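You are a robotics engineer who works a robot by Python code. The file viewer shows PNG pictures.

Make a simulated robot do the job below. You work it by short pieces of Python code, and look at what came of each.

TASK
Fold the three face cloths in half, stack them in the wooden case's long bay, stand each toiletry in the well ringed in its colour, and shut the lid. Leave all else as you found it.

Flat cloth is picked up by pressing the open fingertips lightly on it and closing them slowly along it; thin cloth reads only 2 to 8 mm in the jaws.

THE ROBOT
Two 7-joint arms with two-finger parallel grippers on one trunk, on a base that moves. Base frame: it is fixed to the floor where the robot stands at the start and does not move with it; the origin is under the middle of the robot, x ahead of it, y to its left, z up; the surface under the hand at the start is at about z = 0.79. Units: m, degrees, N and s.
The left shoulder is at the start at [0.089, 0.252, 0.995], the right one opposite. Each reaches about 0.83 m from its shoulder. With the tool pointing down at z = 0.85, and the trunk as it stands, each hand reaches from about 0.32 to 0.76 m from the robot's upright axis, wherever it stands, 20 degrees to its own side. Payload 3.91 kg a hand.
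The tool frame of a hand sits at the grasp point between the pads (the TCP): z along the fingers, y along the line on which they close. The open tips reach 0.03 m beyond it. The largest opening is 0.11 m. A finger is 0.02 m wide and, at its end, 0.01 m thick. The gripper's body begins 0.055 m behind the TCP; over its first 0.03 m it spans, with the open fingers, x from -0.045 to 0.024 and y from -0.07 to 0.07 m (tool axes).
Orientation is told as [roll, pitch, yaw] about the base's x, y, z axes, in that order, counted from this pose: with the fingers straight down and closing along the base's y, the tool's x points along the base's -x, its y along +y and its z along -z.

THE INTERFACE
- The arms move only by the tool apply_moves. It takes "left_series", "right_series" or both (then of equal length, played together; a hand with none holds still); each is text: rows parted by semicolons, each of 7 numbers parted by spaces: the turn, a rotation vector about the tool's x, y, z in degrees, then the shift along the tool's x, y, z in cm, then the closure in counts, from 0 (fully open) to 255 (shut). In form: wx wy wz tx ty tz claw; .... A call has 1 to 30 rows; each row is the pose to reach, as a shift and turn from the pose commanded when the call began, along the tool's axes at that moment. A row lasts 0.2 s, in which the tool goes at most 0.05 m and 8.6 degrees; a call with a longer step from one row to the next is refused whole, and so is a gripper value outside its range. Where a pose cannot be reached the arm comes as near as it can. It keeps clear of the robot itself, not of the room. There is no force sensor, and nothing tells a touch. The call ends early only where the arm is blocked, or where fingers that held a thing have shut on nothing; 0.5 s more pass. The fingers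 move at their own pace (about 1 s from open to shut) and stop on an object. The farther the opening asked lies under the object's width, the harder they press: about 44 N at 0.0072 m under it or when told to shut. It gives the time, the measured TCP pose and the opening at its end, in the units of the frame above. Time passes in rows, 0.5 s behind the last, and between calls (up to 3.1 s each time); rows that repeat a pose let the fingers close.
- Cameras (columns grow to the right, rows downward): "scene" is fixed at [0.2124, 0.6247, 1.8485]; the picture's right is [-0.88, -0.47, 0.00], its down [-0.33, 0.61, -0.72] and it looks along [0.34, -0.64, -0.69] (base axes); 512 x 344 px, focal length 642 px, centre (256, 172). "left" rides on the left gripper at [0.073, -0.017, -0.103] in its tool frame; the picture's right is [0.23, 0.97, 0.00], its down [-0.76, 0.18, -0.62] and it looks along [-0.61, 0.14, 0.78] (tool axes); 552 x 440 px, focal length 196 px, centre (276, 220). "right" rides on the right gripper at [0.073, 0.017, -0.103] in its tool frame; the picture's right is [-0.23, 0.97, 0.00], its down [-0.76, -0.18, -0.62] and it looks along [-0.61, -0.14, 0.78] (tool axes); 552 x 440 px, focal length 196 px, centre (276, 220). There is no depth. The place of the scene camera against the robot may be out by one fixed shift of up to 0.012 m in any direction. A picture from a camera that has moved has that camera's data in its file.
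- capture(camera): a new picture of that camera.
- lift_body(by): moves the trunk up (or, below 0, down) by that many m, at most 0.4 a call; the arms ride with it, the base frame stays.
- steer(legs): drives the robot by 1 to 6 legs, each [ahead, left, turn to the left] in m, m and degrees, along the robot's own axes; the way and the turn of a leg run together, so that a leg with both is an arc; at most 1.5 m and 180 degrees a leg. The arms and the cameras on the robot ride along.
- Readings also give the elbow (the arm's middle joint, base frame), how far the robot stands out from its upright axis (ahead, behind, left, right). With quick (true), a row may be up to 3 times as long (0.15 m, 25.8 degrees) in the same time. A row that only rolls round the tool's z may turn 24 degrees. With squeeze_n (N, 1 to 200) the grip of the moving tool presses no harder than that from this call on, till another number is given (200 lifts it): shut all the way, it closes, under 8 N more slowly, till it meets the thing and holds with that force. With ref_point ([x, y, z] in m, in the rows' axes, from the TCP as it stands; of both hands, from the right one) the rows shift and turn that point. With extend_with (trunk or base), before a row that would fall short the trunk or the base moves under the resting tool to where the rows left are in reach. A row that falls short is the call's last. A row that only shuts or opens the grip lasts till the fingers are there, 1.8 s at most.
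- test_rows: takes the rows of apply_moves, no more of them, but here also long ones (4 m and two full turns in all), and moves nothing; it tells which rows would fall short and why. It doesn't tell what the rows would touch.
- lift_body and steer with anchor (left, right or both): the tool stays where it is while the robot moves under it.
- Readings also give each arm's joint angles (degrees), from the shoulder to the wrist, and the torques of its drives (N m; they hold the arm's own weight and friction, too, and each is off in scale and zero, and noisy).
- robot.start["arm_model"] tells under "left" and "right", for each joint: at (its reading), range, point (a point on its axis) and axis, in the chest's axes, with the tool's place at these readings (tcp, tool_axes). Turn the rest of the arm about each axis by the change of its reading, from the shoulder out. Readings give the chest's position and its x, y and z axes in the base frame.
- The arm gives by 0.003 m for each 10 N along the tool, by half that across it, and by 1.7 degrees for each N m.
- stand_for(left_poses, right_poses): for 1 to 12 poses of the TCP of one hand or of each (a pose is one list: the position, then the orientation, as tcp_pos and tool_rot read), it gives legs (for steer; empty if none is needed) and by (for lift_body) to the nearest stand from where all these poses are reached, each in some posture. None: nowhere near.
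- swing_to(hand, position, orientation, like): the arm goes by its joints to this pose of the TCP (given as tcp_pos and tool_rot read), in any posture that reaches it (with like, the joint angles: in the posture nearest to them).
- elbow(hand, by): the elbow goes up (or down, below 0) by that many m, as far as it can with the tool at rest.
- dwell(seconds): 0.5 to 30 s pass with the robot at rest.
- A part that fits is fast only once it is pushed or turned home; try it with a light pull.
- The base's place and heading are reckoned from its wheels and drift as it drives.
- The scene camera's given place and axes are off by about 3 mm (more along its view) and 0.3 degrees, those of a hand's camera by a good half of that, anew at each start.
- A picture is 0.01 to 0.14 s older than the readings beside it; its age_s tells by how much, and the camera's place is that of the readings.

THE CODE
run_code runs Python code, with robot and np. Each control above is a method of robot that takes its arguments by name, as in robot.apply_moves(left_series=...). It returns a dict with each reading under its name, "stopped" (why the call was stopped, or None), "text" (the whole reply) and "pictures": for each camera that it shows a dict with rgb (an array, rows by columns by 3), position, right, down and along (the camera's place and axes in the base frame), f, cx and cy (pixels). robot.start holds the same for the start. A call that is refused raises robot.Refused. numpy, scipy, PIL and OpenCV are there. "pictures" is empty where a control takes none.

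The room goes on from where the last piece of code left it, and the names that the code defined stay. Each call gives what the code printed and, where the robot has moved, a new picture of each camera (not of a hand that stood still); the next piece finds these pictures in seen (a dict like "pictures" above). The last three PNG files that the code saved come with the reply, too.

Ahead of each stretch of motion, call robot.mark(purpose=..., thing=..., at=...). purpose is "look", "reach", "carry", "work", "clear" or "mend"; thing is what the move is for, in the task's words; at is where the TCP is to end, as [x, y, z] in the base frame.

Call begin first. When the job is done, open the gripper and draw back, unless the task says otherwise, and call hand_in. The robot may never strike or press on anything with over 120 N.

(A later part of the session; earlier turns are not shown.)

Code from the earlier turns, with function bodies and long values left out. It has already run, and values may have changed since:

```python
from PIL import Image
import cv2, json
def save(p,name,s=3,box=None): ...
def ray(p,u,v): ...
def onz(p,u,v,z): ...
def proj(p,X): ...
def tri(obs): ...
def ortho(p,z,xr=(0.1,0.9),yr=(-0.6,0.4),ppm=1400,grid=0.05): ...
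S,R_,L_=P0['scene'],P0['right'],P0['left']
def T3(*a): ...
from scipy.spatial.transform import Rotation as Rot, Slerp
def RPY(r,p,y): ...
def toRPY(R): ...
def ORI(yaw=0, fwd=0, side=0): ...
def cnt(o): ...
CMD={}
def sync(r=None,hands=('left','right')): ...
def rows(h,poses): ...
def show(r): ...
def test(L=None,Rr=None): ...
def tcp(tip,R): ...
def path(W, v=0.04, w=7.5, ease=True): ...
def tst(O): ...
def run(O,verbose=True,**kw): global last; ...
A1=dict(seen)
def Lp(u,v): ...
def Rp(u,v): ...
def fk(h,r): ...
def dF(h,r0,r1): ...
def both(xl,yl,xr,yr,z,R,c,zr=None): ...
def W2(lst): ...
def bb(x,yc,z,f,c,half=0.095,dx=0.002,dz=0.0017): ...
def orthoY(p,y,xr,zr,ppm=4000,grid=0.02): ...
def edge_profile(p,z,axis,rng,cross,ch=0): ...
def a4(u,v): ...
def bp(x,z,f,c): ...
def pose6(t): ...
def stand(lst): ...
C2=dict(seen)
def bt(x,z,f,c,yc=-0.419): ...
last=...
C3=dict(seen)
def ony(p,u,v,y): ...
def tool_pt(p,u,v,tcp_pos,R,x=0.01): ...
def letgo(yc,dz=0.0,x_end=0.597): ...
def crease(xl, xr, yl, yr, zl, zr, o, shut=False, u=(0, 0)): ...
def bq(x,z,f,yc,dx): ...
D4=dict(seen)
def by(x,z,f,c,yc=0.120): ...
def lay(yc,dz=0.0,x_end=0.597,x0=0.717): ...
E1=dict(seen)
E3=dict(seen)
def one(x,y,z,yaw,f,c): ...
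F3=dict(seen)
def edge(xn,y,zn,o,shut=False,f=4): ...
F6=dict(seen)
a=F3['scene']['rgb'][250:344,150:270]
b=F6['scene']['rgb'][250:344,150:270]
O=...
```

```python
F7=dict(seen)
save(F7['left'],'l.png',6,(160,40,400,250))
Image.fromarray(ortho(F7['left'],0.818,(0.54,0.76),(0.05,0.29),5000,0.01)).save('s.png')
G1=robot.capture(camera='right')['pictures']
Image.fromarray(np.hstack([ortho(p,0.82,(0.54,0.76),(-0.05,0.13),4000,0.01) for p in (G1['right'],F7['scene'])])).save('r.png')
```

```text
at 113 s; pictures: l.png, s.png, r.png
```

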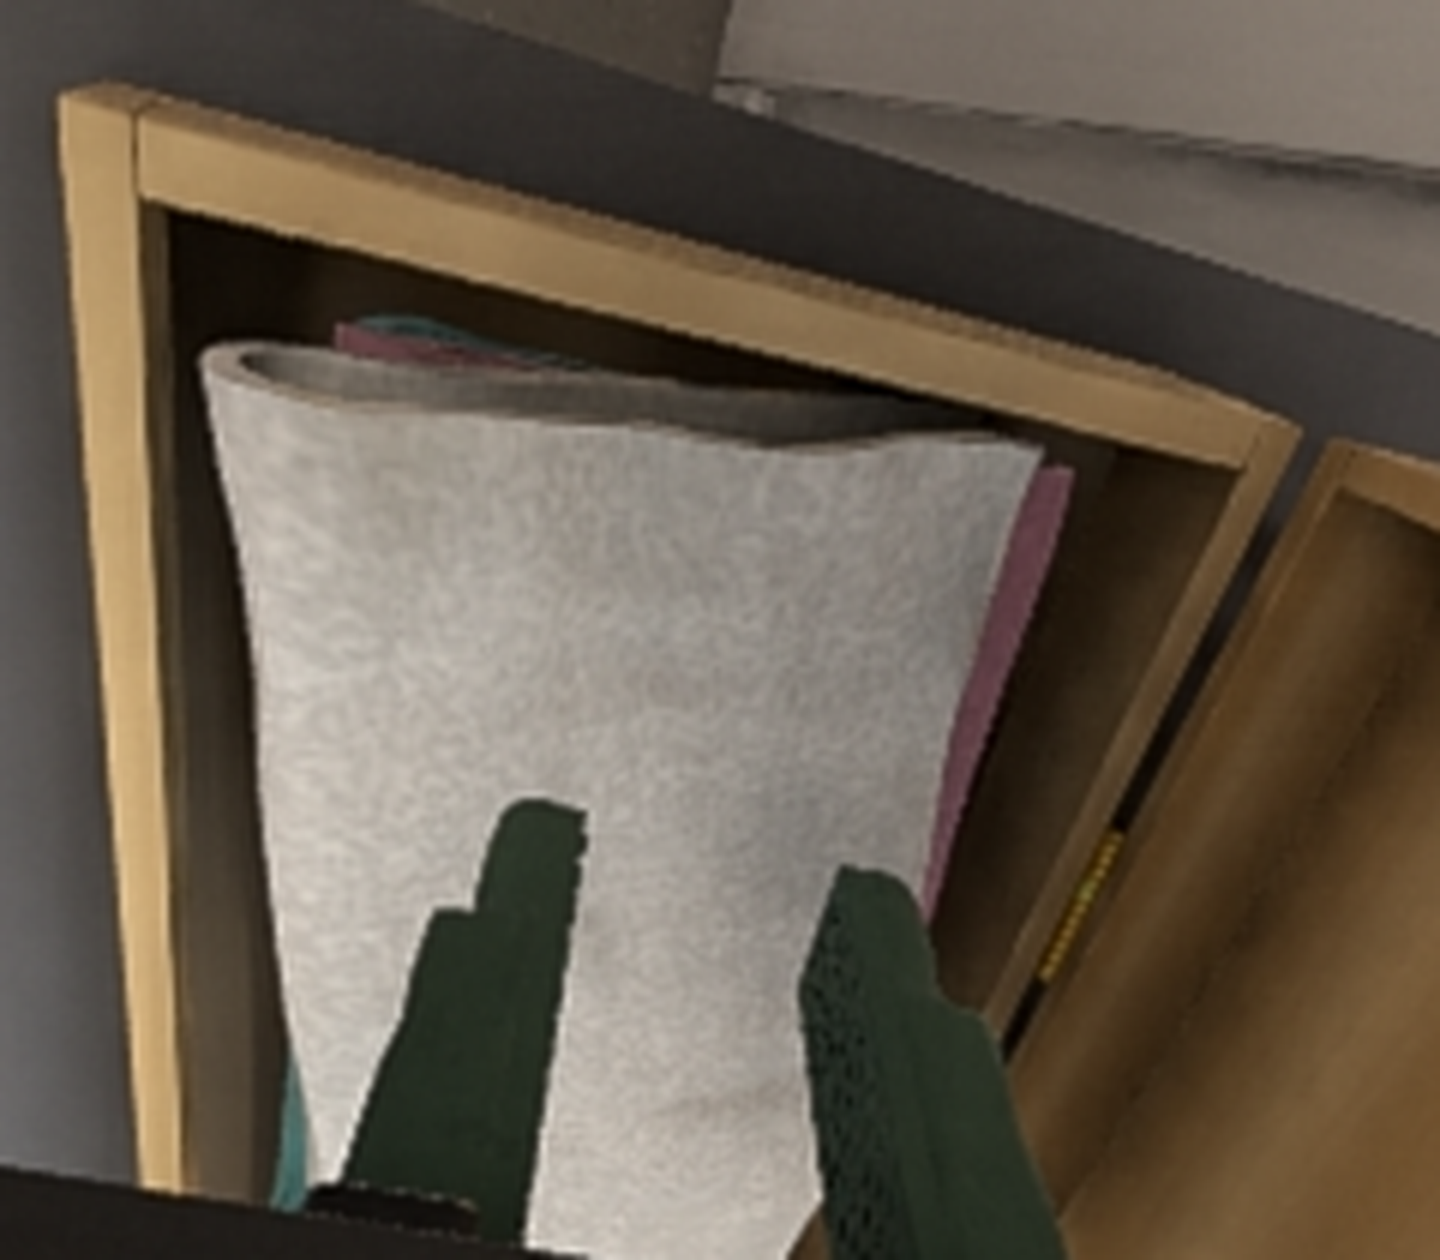

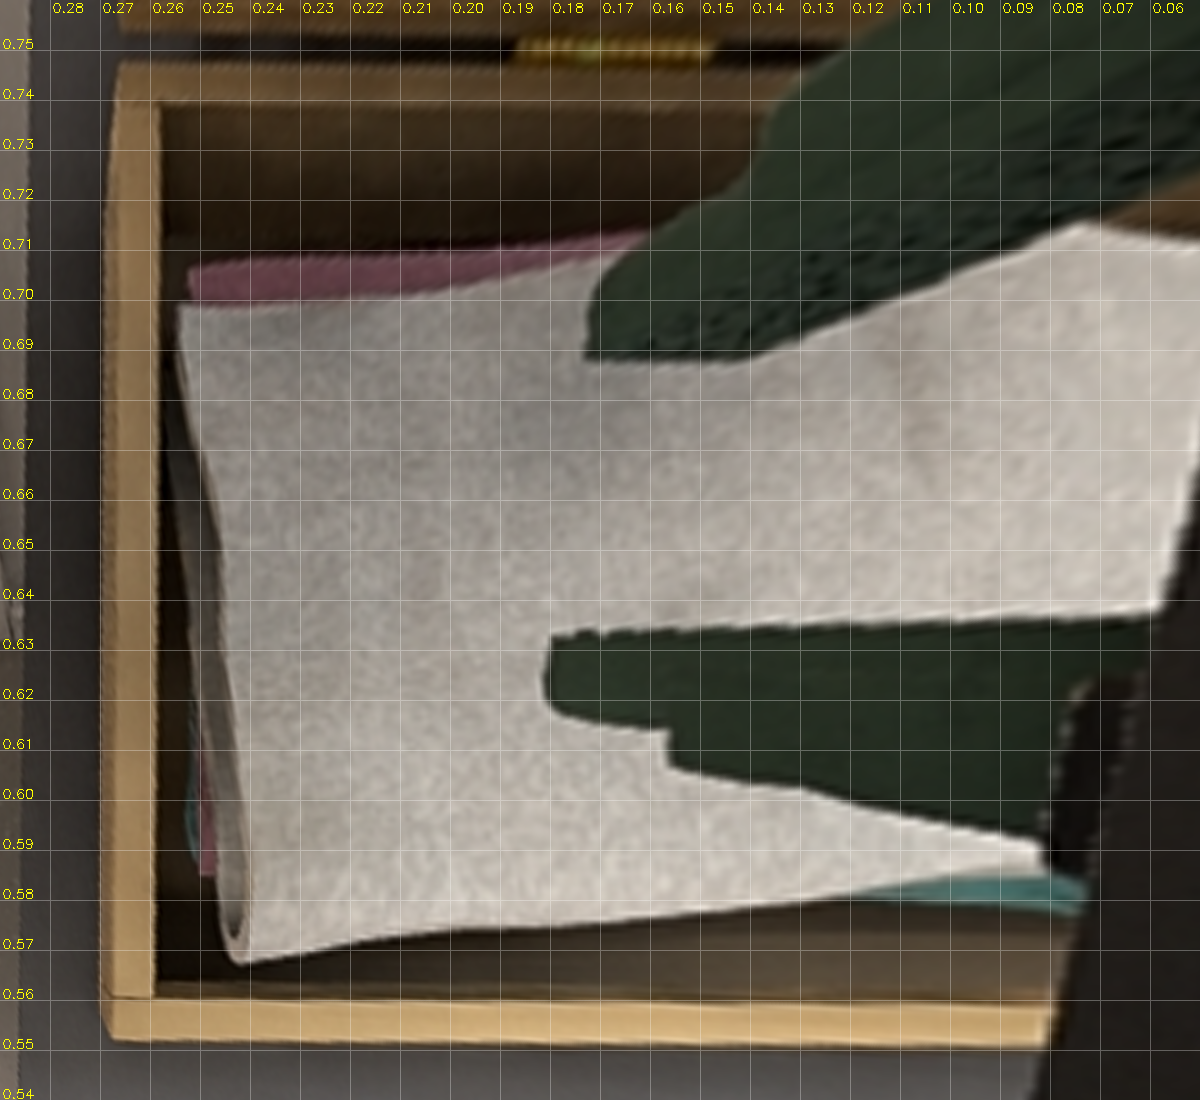

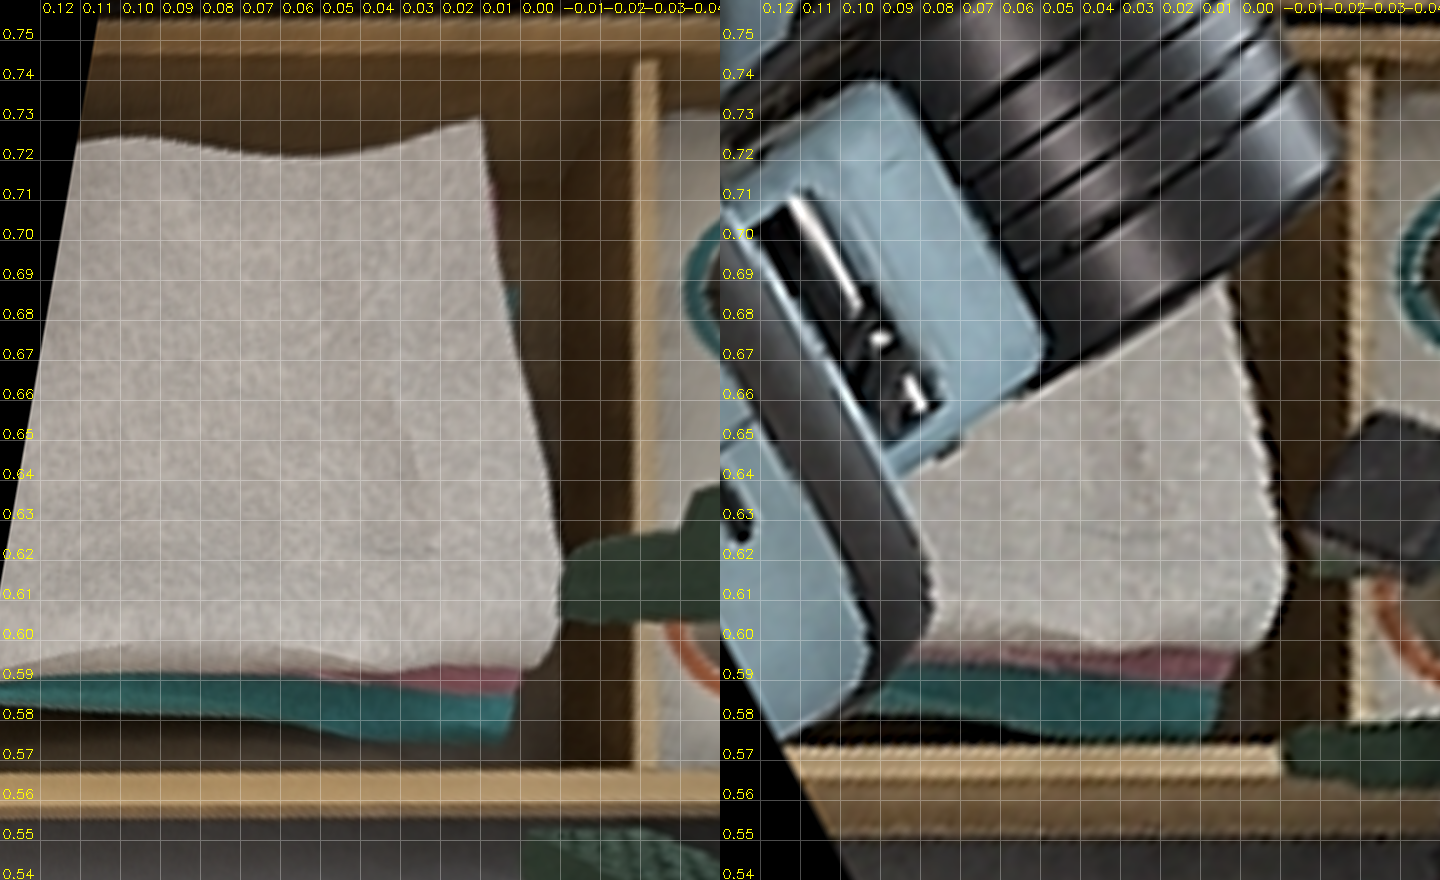

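```python
save(C3['right'],'r.png',6,(320,0,552,250));save(C2['left'],'l.png',8,(410,205,552,380));save(D4['scene'] if False else A1['scene'],'s.png',10,(225,100,365,210))
```

```text
at 113 s; pictures: r.png, l.png, s.png
```

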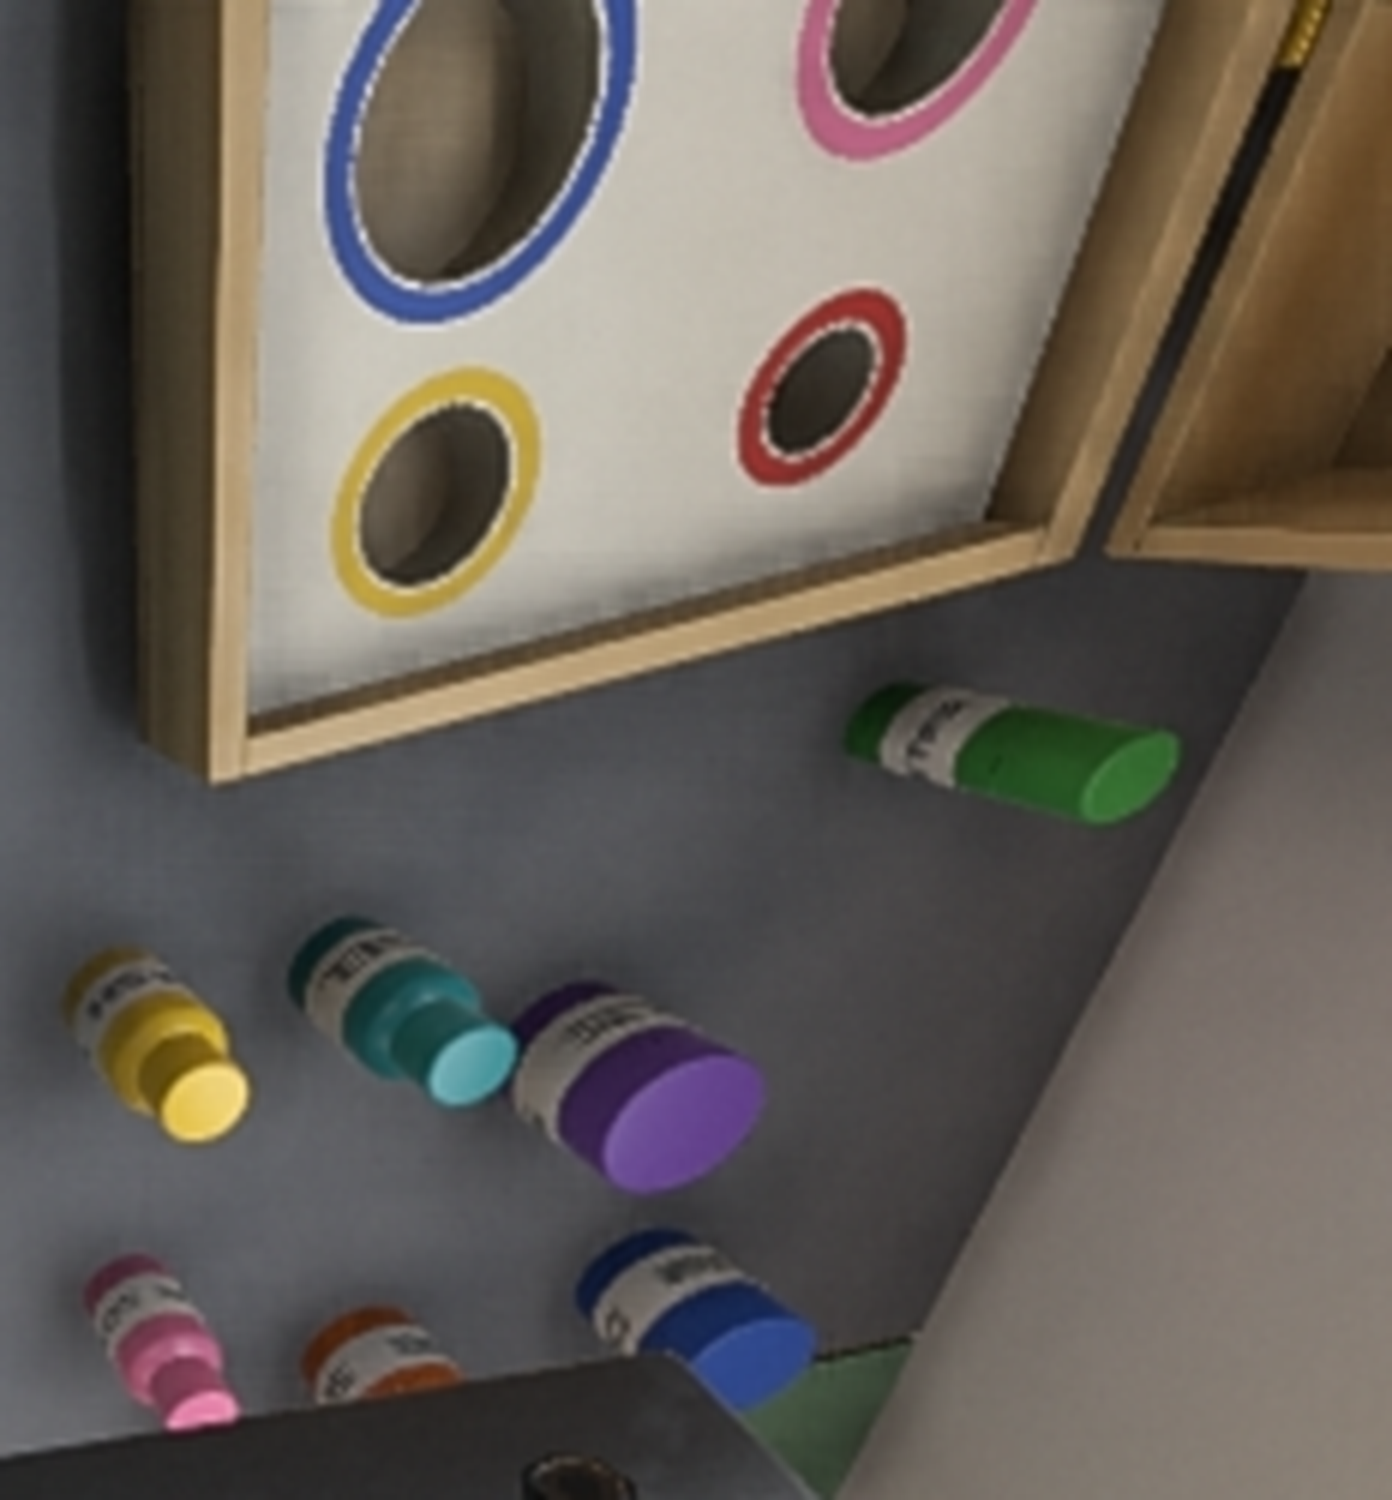

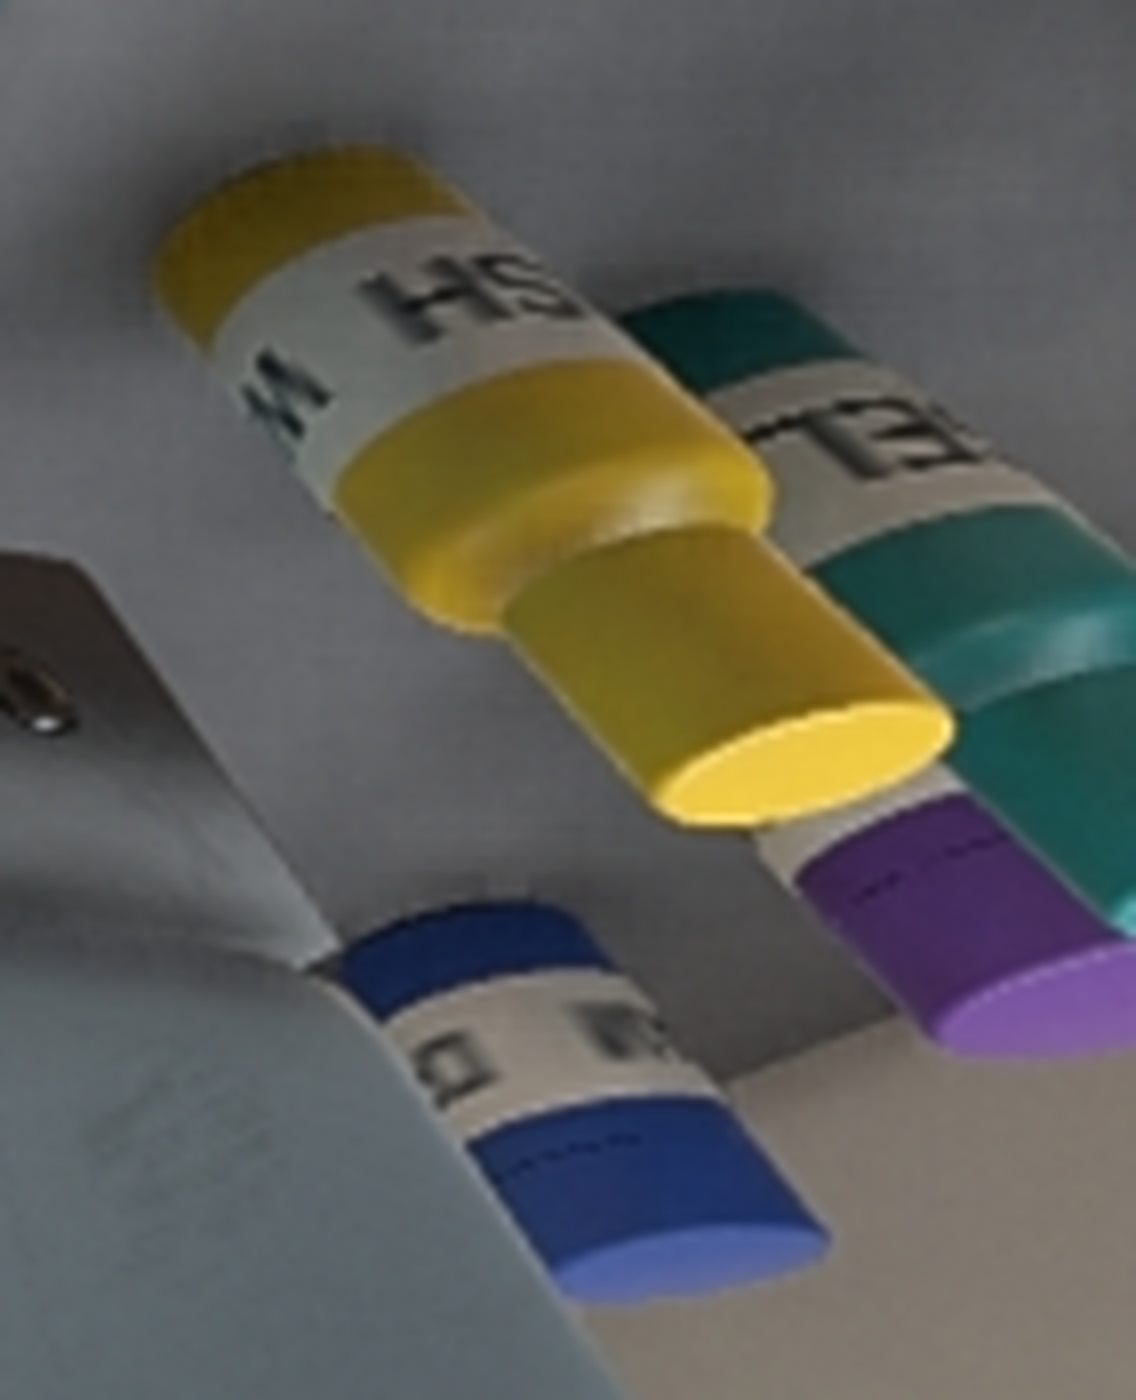

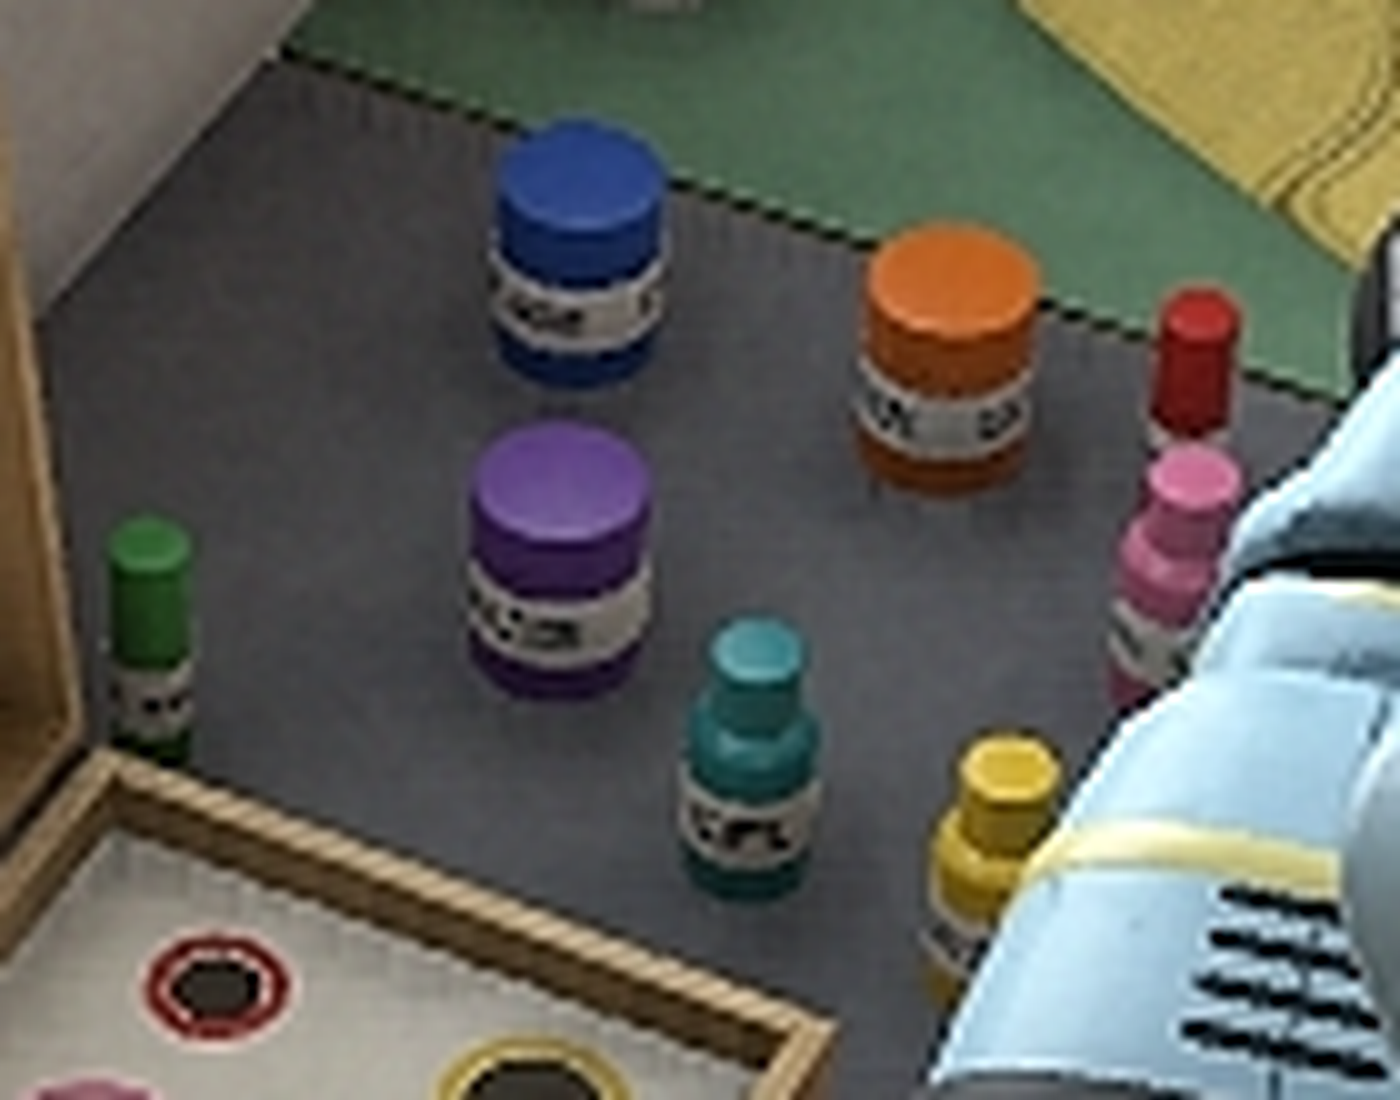

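```python
from scipy.optimize import least_squares, minimize
from scipy.ndimage import map_coordinates
def samp(p,Q):
    uv=proj(p,Q)-0.5;im=p['rgb'].astype(float)
    out=np.stack([map_coordinates(im[...,c],[uv[...,1],uv[...,0]],order=1,mode='nearest') for c in range(3)],-1)
    ok=(uv[...,0]>1)&(uv[...,0]<im.shape[1]-2)&(uv[...,1]>1)&(uv[...,1]<im.shape[0]-2)
    return out,ok
WELL={'orange':(0.609,-0.059,0.0255),'green':(0.609,-0.118,0.0155),'blue':(0.609,-0.177,0.0255),'yellow':(0.609,-0.236,0.020),
      'teal':(0.687,-0.059,0.020),'purple':(0.687,-0.118,0.0255),'pink':(0.687,-0.177,0.020),'red':(0.687,-0.236,0.0155)}
def chroma(c): return (c.max(-1)-c.min(-1))/(c.max(-1)+20)
def fit_ring(p,name,z,c0=None,search=0.012,minfrac=0.4):
    # centre of the coloured ring (ridge of chroma), by search then radial centroid
    x0,y0,ro=WELL[name];rm=ro-0.0022
    if c0 is not None: x0,y0=c0
    th=np.linspace(0,2*np.pi,72,endpoint=False);U=np.stack([np.cos(th),np.sin(th)],-1)
    def pts(c,r): 
        xy=np.asarray(c)[...,None,:]+U*r;return np.concatenate([xy,np.full(xy.shape[:-1]+(1,),z)],-1)
    g=np.arange(-search,search+1e-6,0.001);C=np.stack(np.meshgrid(x0+g,y0+g),-1).reshape(-1,2)
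    a,ok=samp(p,pts(C,rm));b,_=samp(p,pts(C,ro+0.0025))
    sc=(np.clip(chroma(a)-chroma(b),0,0.25)*ok*(b.mean(-1)>70)).mean(-1);c=C[np.argmax(sc)]
    for it in range(3):
        rs=np.arange(ro-0.003,ro+0.0035,0.0001);E=[]
        Q=np.stack([pts(c,r) for r in rs],1);col,ok=samp(p,Q)
        for i in range(len(th)):
            if not ok[i].all(): continue
            ci,co=col[i,:12].mean(0),col[i,-8:].mean(0)
            if chroma(ci)-chroma(co)<0.12 or chroma(co)>0.25 or co.mean()<70: continue
            t=(col[i]-ci)@(co-ci)/((co-ci)@(co-ci));k=np.argmax(t>0.5);E.append(c+U[i]*rs[k])
        if len(E)<72*minfrac: return None
        E=np.array(E);f=least_squares(lambda v:np.linalg.norm(E-v[:2],axis=1)-v[2],[*c,ro],loss='soft_l1',f_scale=0.0002);c=f.x[:2]
    return np.array([*f.x,len(E)/72,np.std(f.fun)])
views={'R0':R_,'C3':C3['right'],'D4':D4['right'],'E3':E3['right'],'E1':E1['right'],'G1':G1['right'],'scene':A1['scene']}
for n in WELL:
    obs=[]
    for k,p in views.items():
        f=fit_ring(p,n,0.816)
        if f is not None:
            print(n,k,f)
            if k not in('scene','R0'): obs.append((p,*proj(p,[f[0],f[1],0.816])))
    if len(obs)>1: print('  ->',tri(obs))
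```

```text
orange R0 [ 0.61   -0.0598  0.0271  0.7778  0.0003]
orange D4 [ 0.6111 -0.0673  0.0278  0.8611  0.0019]
orange E3 [ 0.6128 -0.0635  0.0276  0.8611  0.0013]
orange scene [ 0.6172 -0.0633  0.0278  0.6111  0.0015]
  -> (array([ 0.6117, -0.0635,  0.8191]), [0.0015, 0.0015])
green R0 [ 0.6104 -0.1171  0.0159  0.5556  0.0003]
green E3 [ 0.6131 -0.1208  0.0159  0.9583  0.0002]
green E1 [ 0.612  -0.1205  0.0159  0.4861  0.0002]
green scene [ 0.6169 -0.1206  0.0161  1.      0.0003]
  -> (array([ 0.6134, -0.1219,  0.8151]), [0.0003, 0.0003])
blue C3 [ 0.6118 -0.1768  0.0277  0.5972  0.0017]
blue E3 [ 0.6132 -0.1781  0.0274  0.5556  0.0008]
blue scene [ 0.6169 -0.1782  0.0278  0.4722  0.0009]
  -> (array([ 0.612 , -0.1768,  0.817 ]), [0.0007, 0.0007])
yellow R0 [ 0.6092 -0.2335  0.0202  0.6667  0.0006]
yellow C3 [ 0.6116 -0.2341  0.0217  1.      0.0001]
yellow scene [ 0.6172 -0.2359  0.0218  0.9444  0.001 ]
teal D4 [ 0.6898 -0.0671  0.0218  0.7639  0.0002]
teal E3 [ 0.6916 -0.0635  0.0217  0.4167  0.0001]
teal G1 [ 0.6907 -0.065   0.0218  0.8194  0.0002]
teal scene [ 0.6955 -0.0632  0.0218  0.9167  0.0009]
  -> (array([ 0.6892, -0.0632,  0.8191]), [0.0017, 0.0013, 0.0006])
pink C3 [ 0.6901 -0.177   0.0216  0.4583  0.0001]
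pink E3 [ 0.6922 -0.1785  0.0213  0.7361  0.0005]
pink E1 [ 0.69   -0.1781  0.0209  0.4167  0.0002]
pink scene [ 0.6957 -0.1783  0.0218  0.6944  0.0007]
  -> (array([ 0.6902, -0.1773,  0.8167]), [0.0005, 0.0012, 0.0008])
red R0 [ 0.6896 -0.2316  0.0157  0.9028  0.0004]
red C3 [ 0.69   -0.2341  0.0159  1.      0.0001]
red E3 [ 0.692  -0.2349  0.0154  0.4028  0.0003]
red scene [ 0.6953 -0.2353  0.0161  1.      0.0003]
  -> (array([ 0.691 , -0.2342,  0.8161]), [0.0008, 0.0008])
at 113 s; pictures: none, as the robot has not moved
```

```python
WELL={'orange':(0.612,-0.063,0.0278),'green':(0.612,-0.120,0.016),'blue':(0.612,-0.177,0.0278),'yellow':(0.612,-0.2345,0.0218),
      'teal':(0.6905,-0.063,0.0218),'purple':(0.6905,-0.120,0.0278),'pink':(0.6905,-0.177,0.0218),'red':(0.6905,-0.2345,0.016)}
ZW=0.8165;ZT=0.7905
th=np.linspace(0,2*np.pi,72,endpoint=False)
def circ(x,y,z,r): return np.stack([x+r*np.cos(th),y+r*np.sin(th),np.full_like(th,z)],-1)
for n,p in (('yellow',C3['right']),('red',C3['right']),('orange',D4['right'])):
    f=fit_ring(p,n,ZW);rs=np.arange(f[2]-0.010,f[2]-0.003,0.0005)
    print(n,f,[(round(r,4),int(np.median(samp(p,circ(f[0],f[1],ZW,r))[0].mean(-1)))) for r in rs])
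ITEM={'yellow':[0.545,-0.337],'teal':[0.612,-0.345],'pink':[0.548,-0.447],'purple':[0.685,-0.39],'orange':[0.635,-0.50],'blue':[0.735,-0.50],'red':[0.574,-0.51],'green':[0.755,-0.32]}
KIND={'yellow':'b','teal':'b','pink':'b','purple':'j','orange':'j','blue':'j','red':'s','green':'s'}
SH={'b':dict(r=0.0135,h=0.066,rt=0.009),'j':dict(r=0.0195,h=0.052,rt=0.0195),'s':dict(r=0.008,h=0.058,rt=0.008)}
c3r=C3['right'];sc=A1['scene']
def R3(u,v): return (c3r,320+u/6,v/6)
# top centres: right camera only (two views), then scene
tops={'yellow':[R3(204,1101),(R_,655/3,594/3)],'teal':[R3(471,1063),(R_,678/3,657/3)],'purple':[R3(684,1122),(R_,667/3,711/3)],'green':[R3(1130,775),(R_,759/3,755/3)],'pink':[R3(201,1411),(R_,535/3,621/3)]}
sc2=dict(sc);sc2['position']=sc['position']+np.array([-0.005,0.0012,0])
stop={'yellow':(1010,768),'teal':(758,652),'purple':(562,481),'green':(150,543),'pink':(1196,476),'blue':(582,174),'orange':(953,281),'red':(1200,314)}
for n in stop:
    s=(sc2,225+stop[n][0]/10,100+stop[n][1]/10)
    if n in tops: print(n,tri(tops[n]),tri([tops[n][0],s]))
print('bases')
for n,(u,v) in {'purple':(560,697),'blue':(577,386),'orange':(942,495),'teal':(747,900)}.items():
    B=onz(sc2,225+u/10,100+v/10,ZT);d=B-sc2['position'];d[2]=0;d/=np.linalg.norm(d);c=B+d*SH[KIND[n]]['r']
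    o,dd=ray(sc2,225+stop[n][0]/10,100+stop[n][1]/10);t=((c-o)[:2]@dd[:2])/(dd[:2]@dd[:2]);print(n,c,o+t*dd)
```

```text
yellow [ 0.6113 -0.2339  0.0215  1.      0.0001] [(np.float64(0.0115), 51), (np.float64(0.012), 53), (np.float64(0.0125), 53), (np.float64(0.013), 54), (np.float64(0.0135), 53), (np.float64(0.014), 57), (np.float64(0.0145), 67), (np.float64(0.015), 86), (np.float64(0.0155), 116), (np.float64(0.016), 144), (np.float64(0.0165), 164), (np.float64(0.017), 161), (np.float64(0.0175), 152), (np.float64(0.018), 145), (np.float64(0.0185), 141)]
red [ 0.6895 -0.234   0.0158  1.      0.0001] [(np.float64(0.0058), 43), (np.float64(0.0063), 42), (np.float64(0.0068), 41), (np.float64(0.0073), 40), (np.float64(0.0078), 41), (np.float64(0.0083), 44), (np.float64(0.0088), 53), (np.float64(0.0093), 67), (np.float64(0.0098), 93), (np.float64(0.0103), 118), (np.float64(0.0108), 133), (np.float64(0.0113), 120), (np.float64(0.0118), 101), (np.float64(0.0123), 86), (np.float64(0.0128), 80)]
orange [ 0.6112 -0.0669  0.0275  0.9306  0.0001] [(np.float64(0.0175), 57), (np.float64(0.018), 56), (np.float64(0.0185), 57), (np.float64(0.019), 56), (np.float64(0.0195), 58), (np.float64(0.02), 63), (np.float64(0.0205), 72), (np.float64(0.021), 87), (np.float64(0.0215), 104), (np.float64(0.022), 125), (np.float64(0.0225), 134), (np.float64(0.023), 132), (np.float64(0.0235), 120), (np.float64(0.024), 111), (np.float64(0.0245), 104)]
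yellow (array([ 0.5479, -0.3402,  0.8551]), [0.001, 0.001]) (array([ 0.5472, -0.3379,  0.8603]), [0.0005, 0.0005])
teal (array([ 0.6061, -0.3415,  0.8653]), [0.0008, 0.0008]) (array([ 0.6131, -0.3478,  0.8575]), [0.0007, 0.0007])
purple (array([ 0.6704, -0.3804,  0.8569]), [0.0006, 0.0006]) (array([ 0.6845, -0.3926,  0.8433]), [0.001, 0.001])
green (array([ 0.7417, -0.3119,  0.8627]), [0.0004, 0.0004]) (array([ 0.7532, -0.3178,  0.8541]), [0.0011, 0.0011])
pink (array([ 0.5508, -0.4507,  0.8515]), [0.0, 0.0]) (array([ 0.5444, -0.4342,  0.8697]), [0.002, 0.002])
bases
purple [ 0.6844 -0.3958  0.7905] [ 0.6857 -0.3952  0.8421]
blue [ 0.7311 -0.499   0.7905] [ 0.7318 -0.4986  0.843 ]
orange [ 0.6321 -0.5053  0.7905] [ 0.6341 -0.5045  0.8428]
teal [ 0.613  -0.3502  0.7905] [ 0.6142 -0.3497  0.8564]
at 113 s; pictures: none, as the robot has not moved
```

```python
ITEM={'yellow':[0.547,-0.339],'teal':[0.613,-0.349],'pink':[0.549,-0.449],'purple':[0.685,-0.394],'orange':[0.633,-0.505],'blue':[0.731,-0.499],'red':[0.574,-0.512],'green':[0.753,-0.319]}
SH={'b':dict(r=0.014,h=0.0665,rt=0.009,hb=0.042),'j':dict(r=0.0195,h=0.0525,rt=0.0195,hb=0.050),'s':dict(r=0.008,h=0.0625,rt=0.008,hb=0.060)}
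def contour(p,k,x,y,zb,r,h,rt,parts,tilt=(0,0)):
    o=p['position'];a0=np.arctan2(o[1]-y,o[0]-x);D=np.hypot(o[1]-y,o[0]-x);at=np.arccos(min(r/D,1));P=[];I=[];lab=[]
    def add(a,rr,hh,l,hin=0):
        c=np.array([x+tilt[0]*hh,y+tilt[1]*hh,zb+hh]);P.append(c+rr*np.array([np.cos(a),np.sin(a),0]));I.append(c+(rr-0.001)*np.array([np.cos(a),np.sin(a),0]));lab.append(l)
    if 'base' in parts:
        for a in np.linspace(-at*0.9,at*0.9,24): add(a0+a,r,0,'base')
    if 'side' in parts:
        for s in(-1,1):
            for hh in np.linspace(0.002,parts['side'],12): add(a0+s*at,r,hh,'side%d'%s)
    if 'top' in parts:
        for a in np.linspace(0,2*np.pi,32,endpoint=False): add(a,rt,h,'top')
    uv=proj(p,np.array(P));lab=np.array(lab);N=np.zeros_like(uv);ui=proj(p,np.array(I))
    for l in set(lab):
        m=lab==l;t=np.gradient(uv[m],axis=0);n=np.stack([t[:,1],-t[:,0]],-1);n/=np.linalg.norm(n,axis=1)[:,None]
        n*=np.sign(((uv[m]-ui[m])*n).sum(1))[:,None];N[m]=n
    return uv,N,lab
def finger_mask(p,rd,h='right'):
    R=RPY(*rd[h+'_tool_rot']);c=np.array(rd[h+'_tcp_pos']);o=rd[h+'_opening']/2;M=np.zeros(p['rgb'].shape[:2],np.uint8)
    boxes=[((-.011,.011),(s*(o-0.0005),s*(o+.0105)),(-0.002,.029)) for s in(-1,1)]+[((-.011,.011),(s*(o-0.0005),s*(o+.0145)),(-0.055,-0.002)) for s in(-1,1)]+[((-.04,.024),(-.07,.07),(-0.085,-0.055))]
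    for b in boxes:
        V=np.array([[i,j,k] for i in b[0] for j in b[1] for k in b[2]])@R.T+c
        cv2.fillConvexPoly(M,cv2.convexHull(np.round(proj(p,V)-0.5).astype(np.int32)),1)
    return cv2.dilate(M,np.ones((3,3),np.uint8))
def fit_item(p,name,x,y,zb,free=('x','y'),parts=None,mask=None,**kw):
    k=KIND[name];v=dict(x=x,y=y,zb=zb,r=SH[k]['r'],h=SH[k]['h'],rt=SH[k]['rt'],tx=0,ty=0);v.update(kw)
    parts=parts or {'base':1,'side':SH[k]['hb'],'top':1}
    im=cv2.GaussianBlur(np.sqrt(p['rgb'].astype(np.float32)+4),(0,0),0.6)
    C=lambda v:contour(p,k,v['x'],v['y'],v['zb'],v['r'],v['h'],v['rt'],parts,(v['tx'],v['ty']))
    for w in(5,3,2,1.5):
        uv,N,lab=C(v);s=np.arange(-w-0.5,w+0.51,0.1);Q=uv[:,None]+N[:,None]*s[None,:,None]-0.5
        col=np.stack([map_coordinates(im[...,c],[Q[...,1],Q[...,0]],order=1,mode='nearest') for c in range(3)],-1)
        d=col[:,10:]-col[:,:-10];g=np.linalg.norm(d-0.6*d.mean(-1,keepdims=True),axis=-1);ss=s[5:-5][:g.shape[1]]
        j=g.argmax(1);E=uv+N*ss[j][:,None];ok=(g.max(1)>0.2)&(j>0)&(j<g.shape[1]-1)
        if mask is not None:
            ii=np.clip(np.round(uv-0.5).astype(int),0,[mask.shape[1]-1,mask.shape[0]-1]);ok&=mask[ii[:,1],ii[:,0]]==0
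        def res(a):
            u=dict(v);u.update(zip(free,a));return ((C(u)[0]-E)*N).sum(1)[ok]
        f=least_squares(res,[v[q] for q in free],loss='cauchy',f_scale=0.5,x_scale=0.001);v.update(zip(free,f.x))
    v['n']=int(ok.sum());v['mad']=float(np.median(abs(f.fun)));v['_uv']=C(v)[0];v['_E']=E[ok]
    return v
def pv(v): return {k:round(float(x),4) for k,x in v.items() if k[0]!='_'}
def overlay(p,sets,name,pad=18,size=900):
    A=np.vstack([s for s,c in sets]);c0=(A.min(0)+A.max(0))/2;hw=(A.max(0)-A.min(0)).max()/2+pad
    x0,y0=int(c0[0]-hw),int(c0[1]-hw);n=int(2*hw);s=size/n
    im=np.array(Image.fromarray(p['rgb']).crop((x0,y0,x0+n,y0+n)).resize((size,size),Image.LANCZOS))
    for U,c in sets:
        for u in U: cv2.circle(im,(int(round((u[0]-x0)*s-0.5)),int(round((u[1]-y0)*s-0.5))),2,c,-1)
    if name: Image.fromarray(im).save(name)
    return im
TIPZ={'yellow':0.817,'teal':0.817,'pink':0.817,'purple':0.820,'blue':0.820,'orange':0.824,'red':0.822,'green':0.824}
LEAN={n:12 for n in ITEM};LEAN['blue']=25;LEAN['green']=45
def gp(x,y,z,lean,c,yaw=0):
    # finger centreline meets the item's axis 0.010 behind the tip end; z is the tip end's height
    R=Rot.from_euler('z',yaw,degrees=True).as_matrix()@ORI(0,lean);a=R[:,2]
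    tip=np.array([x+0.010*a[0],y+0.010*a[1],z]);return (tip-0.03*a,R,c)
for n in ['pink','red','yellow','teal','purple','orange','blue','green']:
    print(n,end=': ');x,y=ITEM[n];wx,wy,_=WELL[n];L=LEAN[n]
    test(None,[gp(x,y,0.88,L,100),gp(x,y,TIPZ[n],L,100),gp(x,y,0.91,L,100),gp(wx,wy,0.91,L,100),gp(wx,wy,0.825,L,100)])
ims=[]
for n in ('yellow','teal','purple','green'):
    v=fit_item(c3r,n,*ITEM[n],ZT,free=('x','y','r','h','rt'));print(n,pv(v));ims.append(overlay(c3r,[(v['_uv'],(255,255,255))],None,8,400))
Image.fromarray(np.hstack(ims)).save('r.png')
```

```text
pink: every row is in reach
red: every row is in reach
yellow: every row is in reach
teal: every row is in reach
purple: every row is in reach
orange: right hand would fall short: row 3 (row 3: joint 7 at its end (1 is at the shoulder); short by 0.015 m and 0.0 degrees; another posture of the arm reaches the last pose; with extend_with the robot looks for a place from which the rows are in reach)
blue: right hand would fall short: row 1, 2, 3 (row 1: joint 7 at its end (1 is at the shoulder); short by 0.018 m and 3.0 degrees; another posture of the arm reaches the last pose; with extend_with the robot looks for a place from which the rows are in reach)
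green: every row is in reach
yellow {'x': 0.5484, 'y': -0.3405, 'zb': 0.7905, 'r': 0.0142, 'h': 0.0663, 'rt': 0.0104, 'tx': 0.0, 'ty': 0.0, 'n': 76.0, 'mad': 0.2214}
teal {'x': 0.6187, 'y': -0.3542, 'zb': 0.7905, 'r': 0.0145, 'h': 0.0584, 'rt': 0.0106, 'tx': 0.0, 'ty': 0.0, 'n': 78.0, 'mad': 0.1892}
purple {'x': 0.6923, 'y': -0.4006, 'zb': 0.7905, 'r': 0.0208, 'h': 0.0431, 'rt': 0.0214, 'tx': 0.0, 'ty': 0.0, 'n': 78.0, 'mad': 0.2641}
green {'x': 0.7635, 'y': -0.3227, 'zb': 0.7905, 'r': 0.0094, 'h': 0.0543, 'rt': 0.0098, 'tx': 0.0, 'ty': 0.0, 'n': 79.0, 'mad': 0.1912}
at 113 s; pictures: scene, r.png
```

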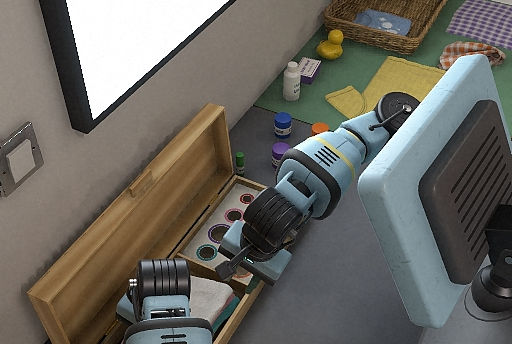

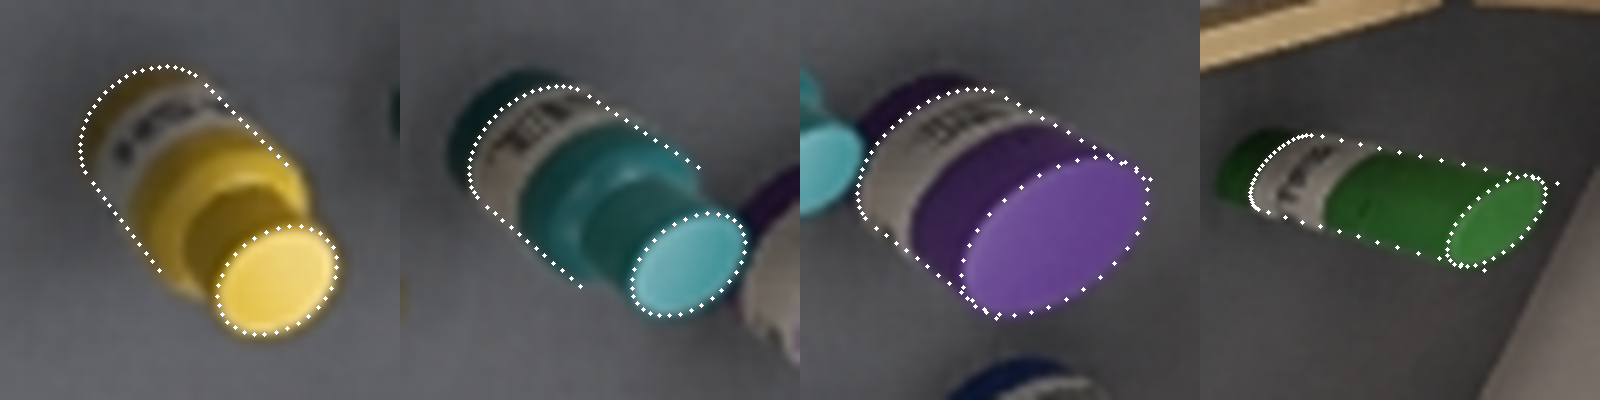

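```python
chk=robot.capture(camera='right');print(chk['text'][:600])
print({h:(CMD[h][0],toRPY(CMD[h][1]),CMD[h][2]) for h in CMD})
SH={'b':dict(r=0.014,h=0.0665,rt=0.0103,hb=0.040),'j':dict(r=0.020,h=0.0525,rt=0.0203,hb=0.046),'s':dict(r=0.0087,h=0.0625,rt=0.0092,hb=0.056)}
def fit_item(p,name,x,y,zb,free=('x','y'),parts=None,mask=None,ws=(3,2,1.5,1.5),**kw):
    k=KIND[name];v=dict(x=x,y=y,zb=zb,r=SH[k]['r'],h=SH[k]['h'],rt=SH[k]['rt'],tx=0,ty=0);v.update(kw)
    parts=parts or {'base':1,'side':SH[k]['hb'],'top':1}
    im=cv2.GaussianBlur(np.sqrt(p['rgb'].astype(np.float32)+4),(0,0),0.6)
    C=lambda v:contour(p,k,v['x'],v['y'],v['zb'],v['r'],v['h'],v['rt'],parts,(v['tx'],v['ty']))
    for w in ws:
        uv,N,lab=C(v);s=np.arange(-w-0.5,w+0.51,0.1);Q=uv[:,None]+N[:,None]*s[None,:,None]-0.5
        col=np.stack([map_coordinates(im[...,c],[Q[...,1],Q[...,0]],order=1,mode='nearest') for c in range(3)],-1)
        d=col[:,10:]-col[:,:-10];g=np.linalg.norm(d-0.6*d.mean(-1,keepdims=True),axis=-1);ss=s[5:-5][:g.shape[1]]
        j=g.argmax(1);E=uv+N*ss[j][:,None];ok=(g.max(1)>0.2)&(j>0)&(j<g.shape[1]-1)
        if mask is not None:
            ii=np.clip(np.round(uv-0.5).astype(int),0,[mask.shape[1]-1,mask.shape[0]-1]);ok&=mask[ii[:,1],ii[:,0]]==0
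        def res(a):
            u=dict(v);u.update(zip(free,a));return ((C(u)[0]-E)*N).sum(1)[ok]
        f=least_squares(res,[v[q] for q in free],loss='cauchy',f_scale=0.5,x_scale=0.001);v.update(zip(free,f.x))
    v['n']=int(ok.sum());v['mad']=float(np.median(abs(f.fun)));v['_uv']=C(v)[0];v['_E']=E[ok]
    return v
ims=[]
for n in ('yellow','teal','purple','green'):
    v=fit_item(c3r,n,*ITEM[n],ZT);v=fit_item(c3r,n,v['x'],v['y'],ZT,free=('x','y','r','h','rt'),ws=(1.5,1.5));print(n,pv(v));ims.append(overlay(c3r,[(v['_uv'],(255,255,255))],None,8,400))
Image.fromarray(np.hstack(ims)).save('r.png')
YAW={n:0 for n in ITEM};YAW['orange']=-25;YAW['blue']=-30
for n in ['orange','blue']:
    print(n,end=': ');x,y=ITEM[n];wx,wy,_=WELL[n];L=LEAN[n];Y=YAW[n]
    test(None,[gp(x,y,0.88,L,100,Y),gp(x,y,TIPZ[n],L,100,Y),gp(x,y,0.91,L,100,Y),gp(wx,wy,0.91,L,100),gp(wx,wy,0.825,L,100)])
```

```text
taken
{'left': (array([0.6227, 0.208 , 0.9191]), array([ 14.,   0., -90.]), 185), 'right': (array([0.5557, 0.022 , 0.9222]), array([ 17.,   0., -90.]), 181)}
yellow {'x': 0.5484, 'y': -0.3405, 'zb': 0.7905, 'r': 0.0143, 'h': 0.0664, 'rt': 0.0104, 'tx': 0.0, 'ty': 0.0, 'n': 75.0, 'mad': 0.243}
teal {'x': 0.6132, 'y': -0.3488, 'zb': 0.7905, 'r': 0.014, 'h': 0.0665, 'rt': 0.0102, 'tx': 0.0, 'ty': 0.0, 'n': 74.0, 'mad': 0.2027}
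purple {'x': 0.6835, 'y': -0.3929, 'zb': 0.7905, 'r': 0.0195, 'h': 0.0527, 'rt': 0.0206, 'tx': 0.0, 'ty': 0.0, 'n': 65.0, 'mad': 0.2508}
green {'x': 0.7527, 'y': -0.318, 'zb': 0.7905, 'r': 0.0091, 'h': 0.0632, 'rt': 0.0095, 'tx': 0.0, 'ty': 0.0, 'n': 80.0, 'mad': 0.1984}
orange: every row is in reach
blue: every row is in reach
at 113 s; pictures: scene, r.png
```

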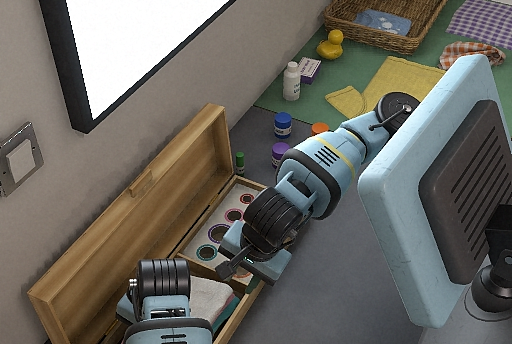

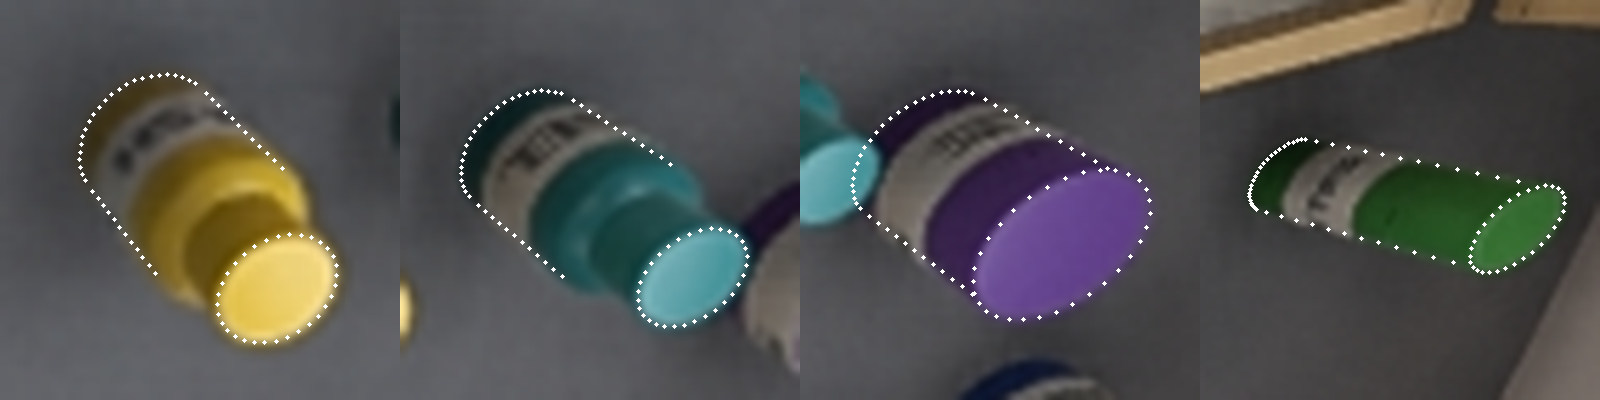

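```python
ITEM.update(yellow=[0.5484,-0.3405],teal=[0.6132,-0.3488],purple=[0.6835,-0.3929],green=[0.7527,-0.318])
OPEN={'b':0.050,'j':0.062,'s':0.040}
def pre(n,z=None): return gp(*ITEM[n],z or ZT+SH[KIND[n]]['h']+0.014,LEAN[n],cnt(OPEN[KIND[n]]),YAW[n])
def look_item(n,zb=ZT,name='r.png'):
    p=seen['right'];M=finger_mask(p,last)
    v=fit_item(p,n,*ITEM[n],zb,mask=M,parts={'side':SH[KIND[n]]['hb'],'top':1},ws=(6,4,2))
    v=fit_item(p,n,v['x'],v['y'],zb,mask=M,ws=(2.5,1.5,1.5));print('fixed',pv(v))
    v2=fit_item(p,n,v['x'],v['y'],zb,mask=M,free=('x','y','r','h','rt'),ws=(1.5,1.5));print('free',pv(v2))
    overlay(p,[(v['_uv'],(255,255,255)),(v['_E'],(255,0,0))],name,18,700);return v
robot.mark(purpose="reach",thing="pink toiletry",at=list(np.round(pre('pink')[0],3)))
O=path({'right':[gp(0.55,-0.36,0.897,13,cnt(0.046),-15),pre('pink')]},v=0.042)
tst(O);r=run(O)
```

```text
rows 14
every row is in reach
right tcp [0.545, -0.4501, 0.8995] err mm [ 0.2 -1.1 -0.8] rot [0.3, -12.2, 0.2] open 0.049 
   q [144.4, 70.9, -97.3, 96.8, -87.9, 88.0, -154.8] tau [14.52, -4.31, 7.65, -0.6, -0.06, -0.13, -0.01]
at 117 s; pictures: scene, right
```

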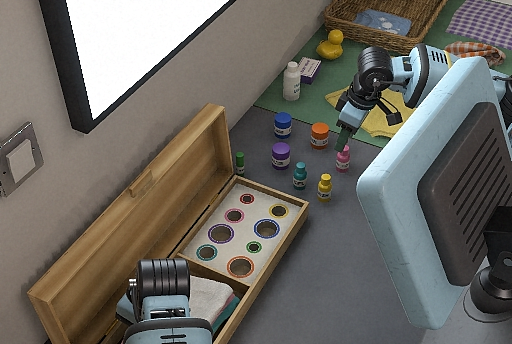

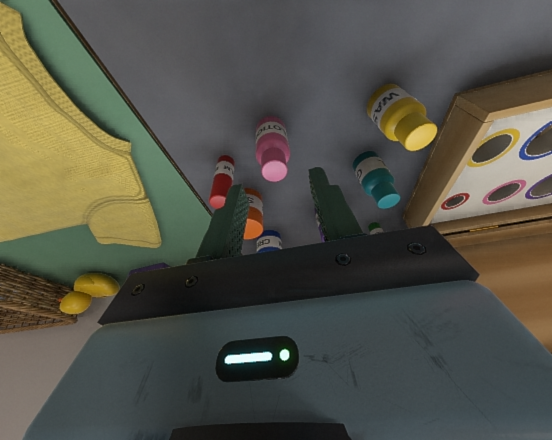

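```python
H1=dict(seen);v=look_item('pink')
p=H1['right'];M=finger_mask(p,last)
```

```text
fixed {'x': 0.5456, 'y': -0.4496, 'zb': 0.7905, 'r': 0.014, 'h': 0.0665, 'rt': 0.0103, 'tx': 0.0, 'ty': 0.0, 'n': 75.0, 'mad': 0.4014}
free {'x': 0.5456, 'y': -0.4496, 'zb': 0.7905, 'r': 0.0142, 'h': 0.0671, 'rt': 0.01, 'tx': 0.0, 'ty': 0.0, 'n': 76.0, 'mad': 0.1933}
at 117 s; pictures: r.png
```

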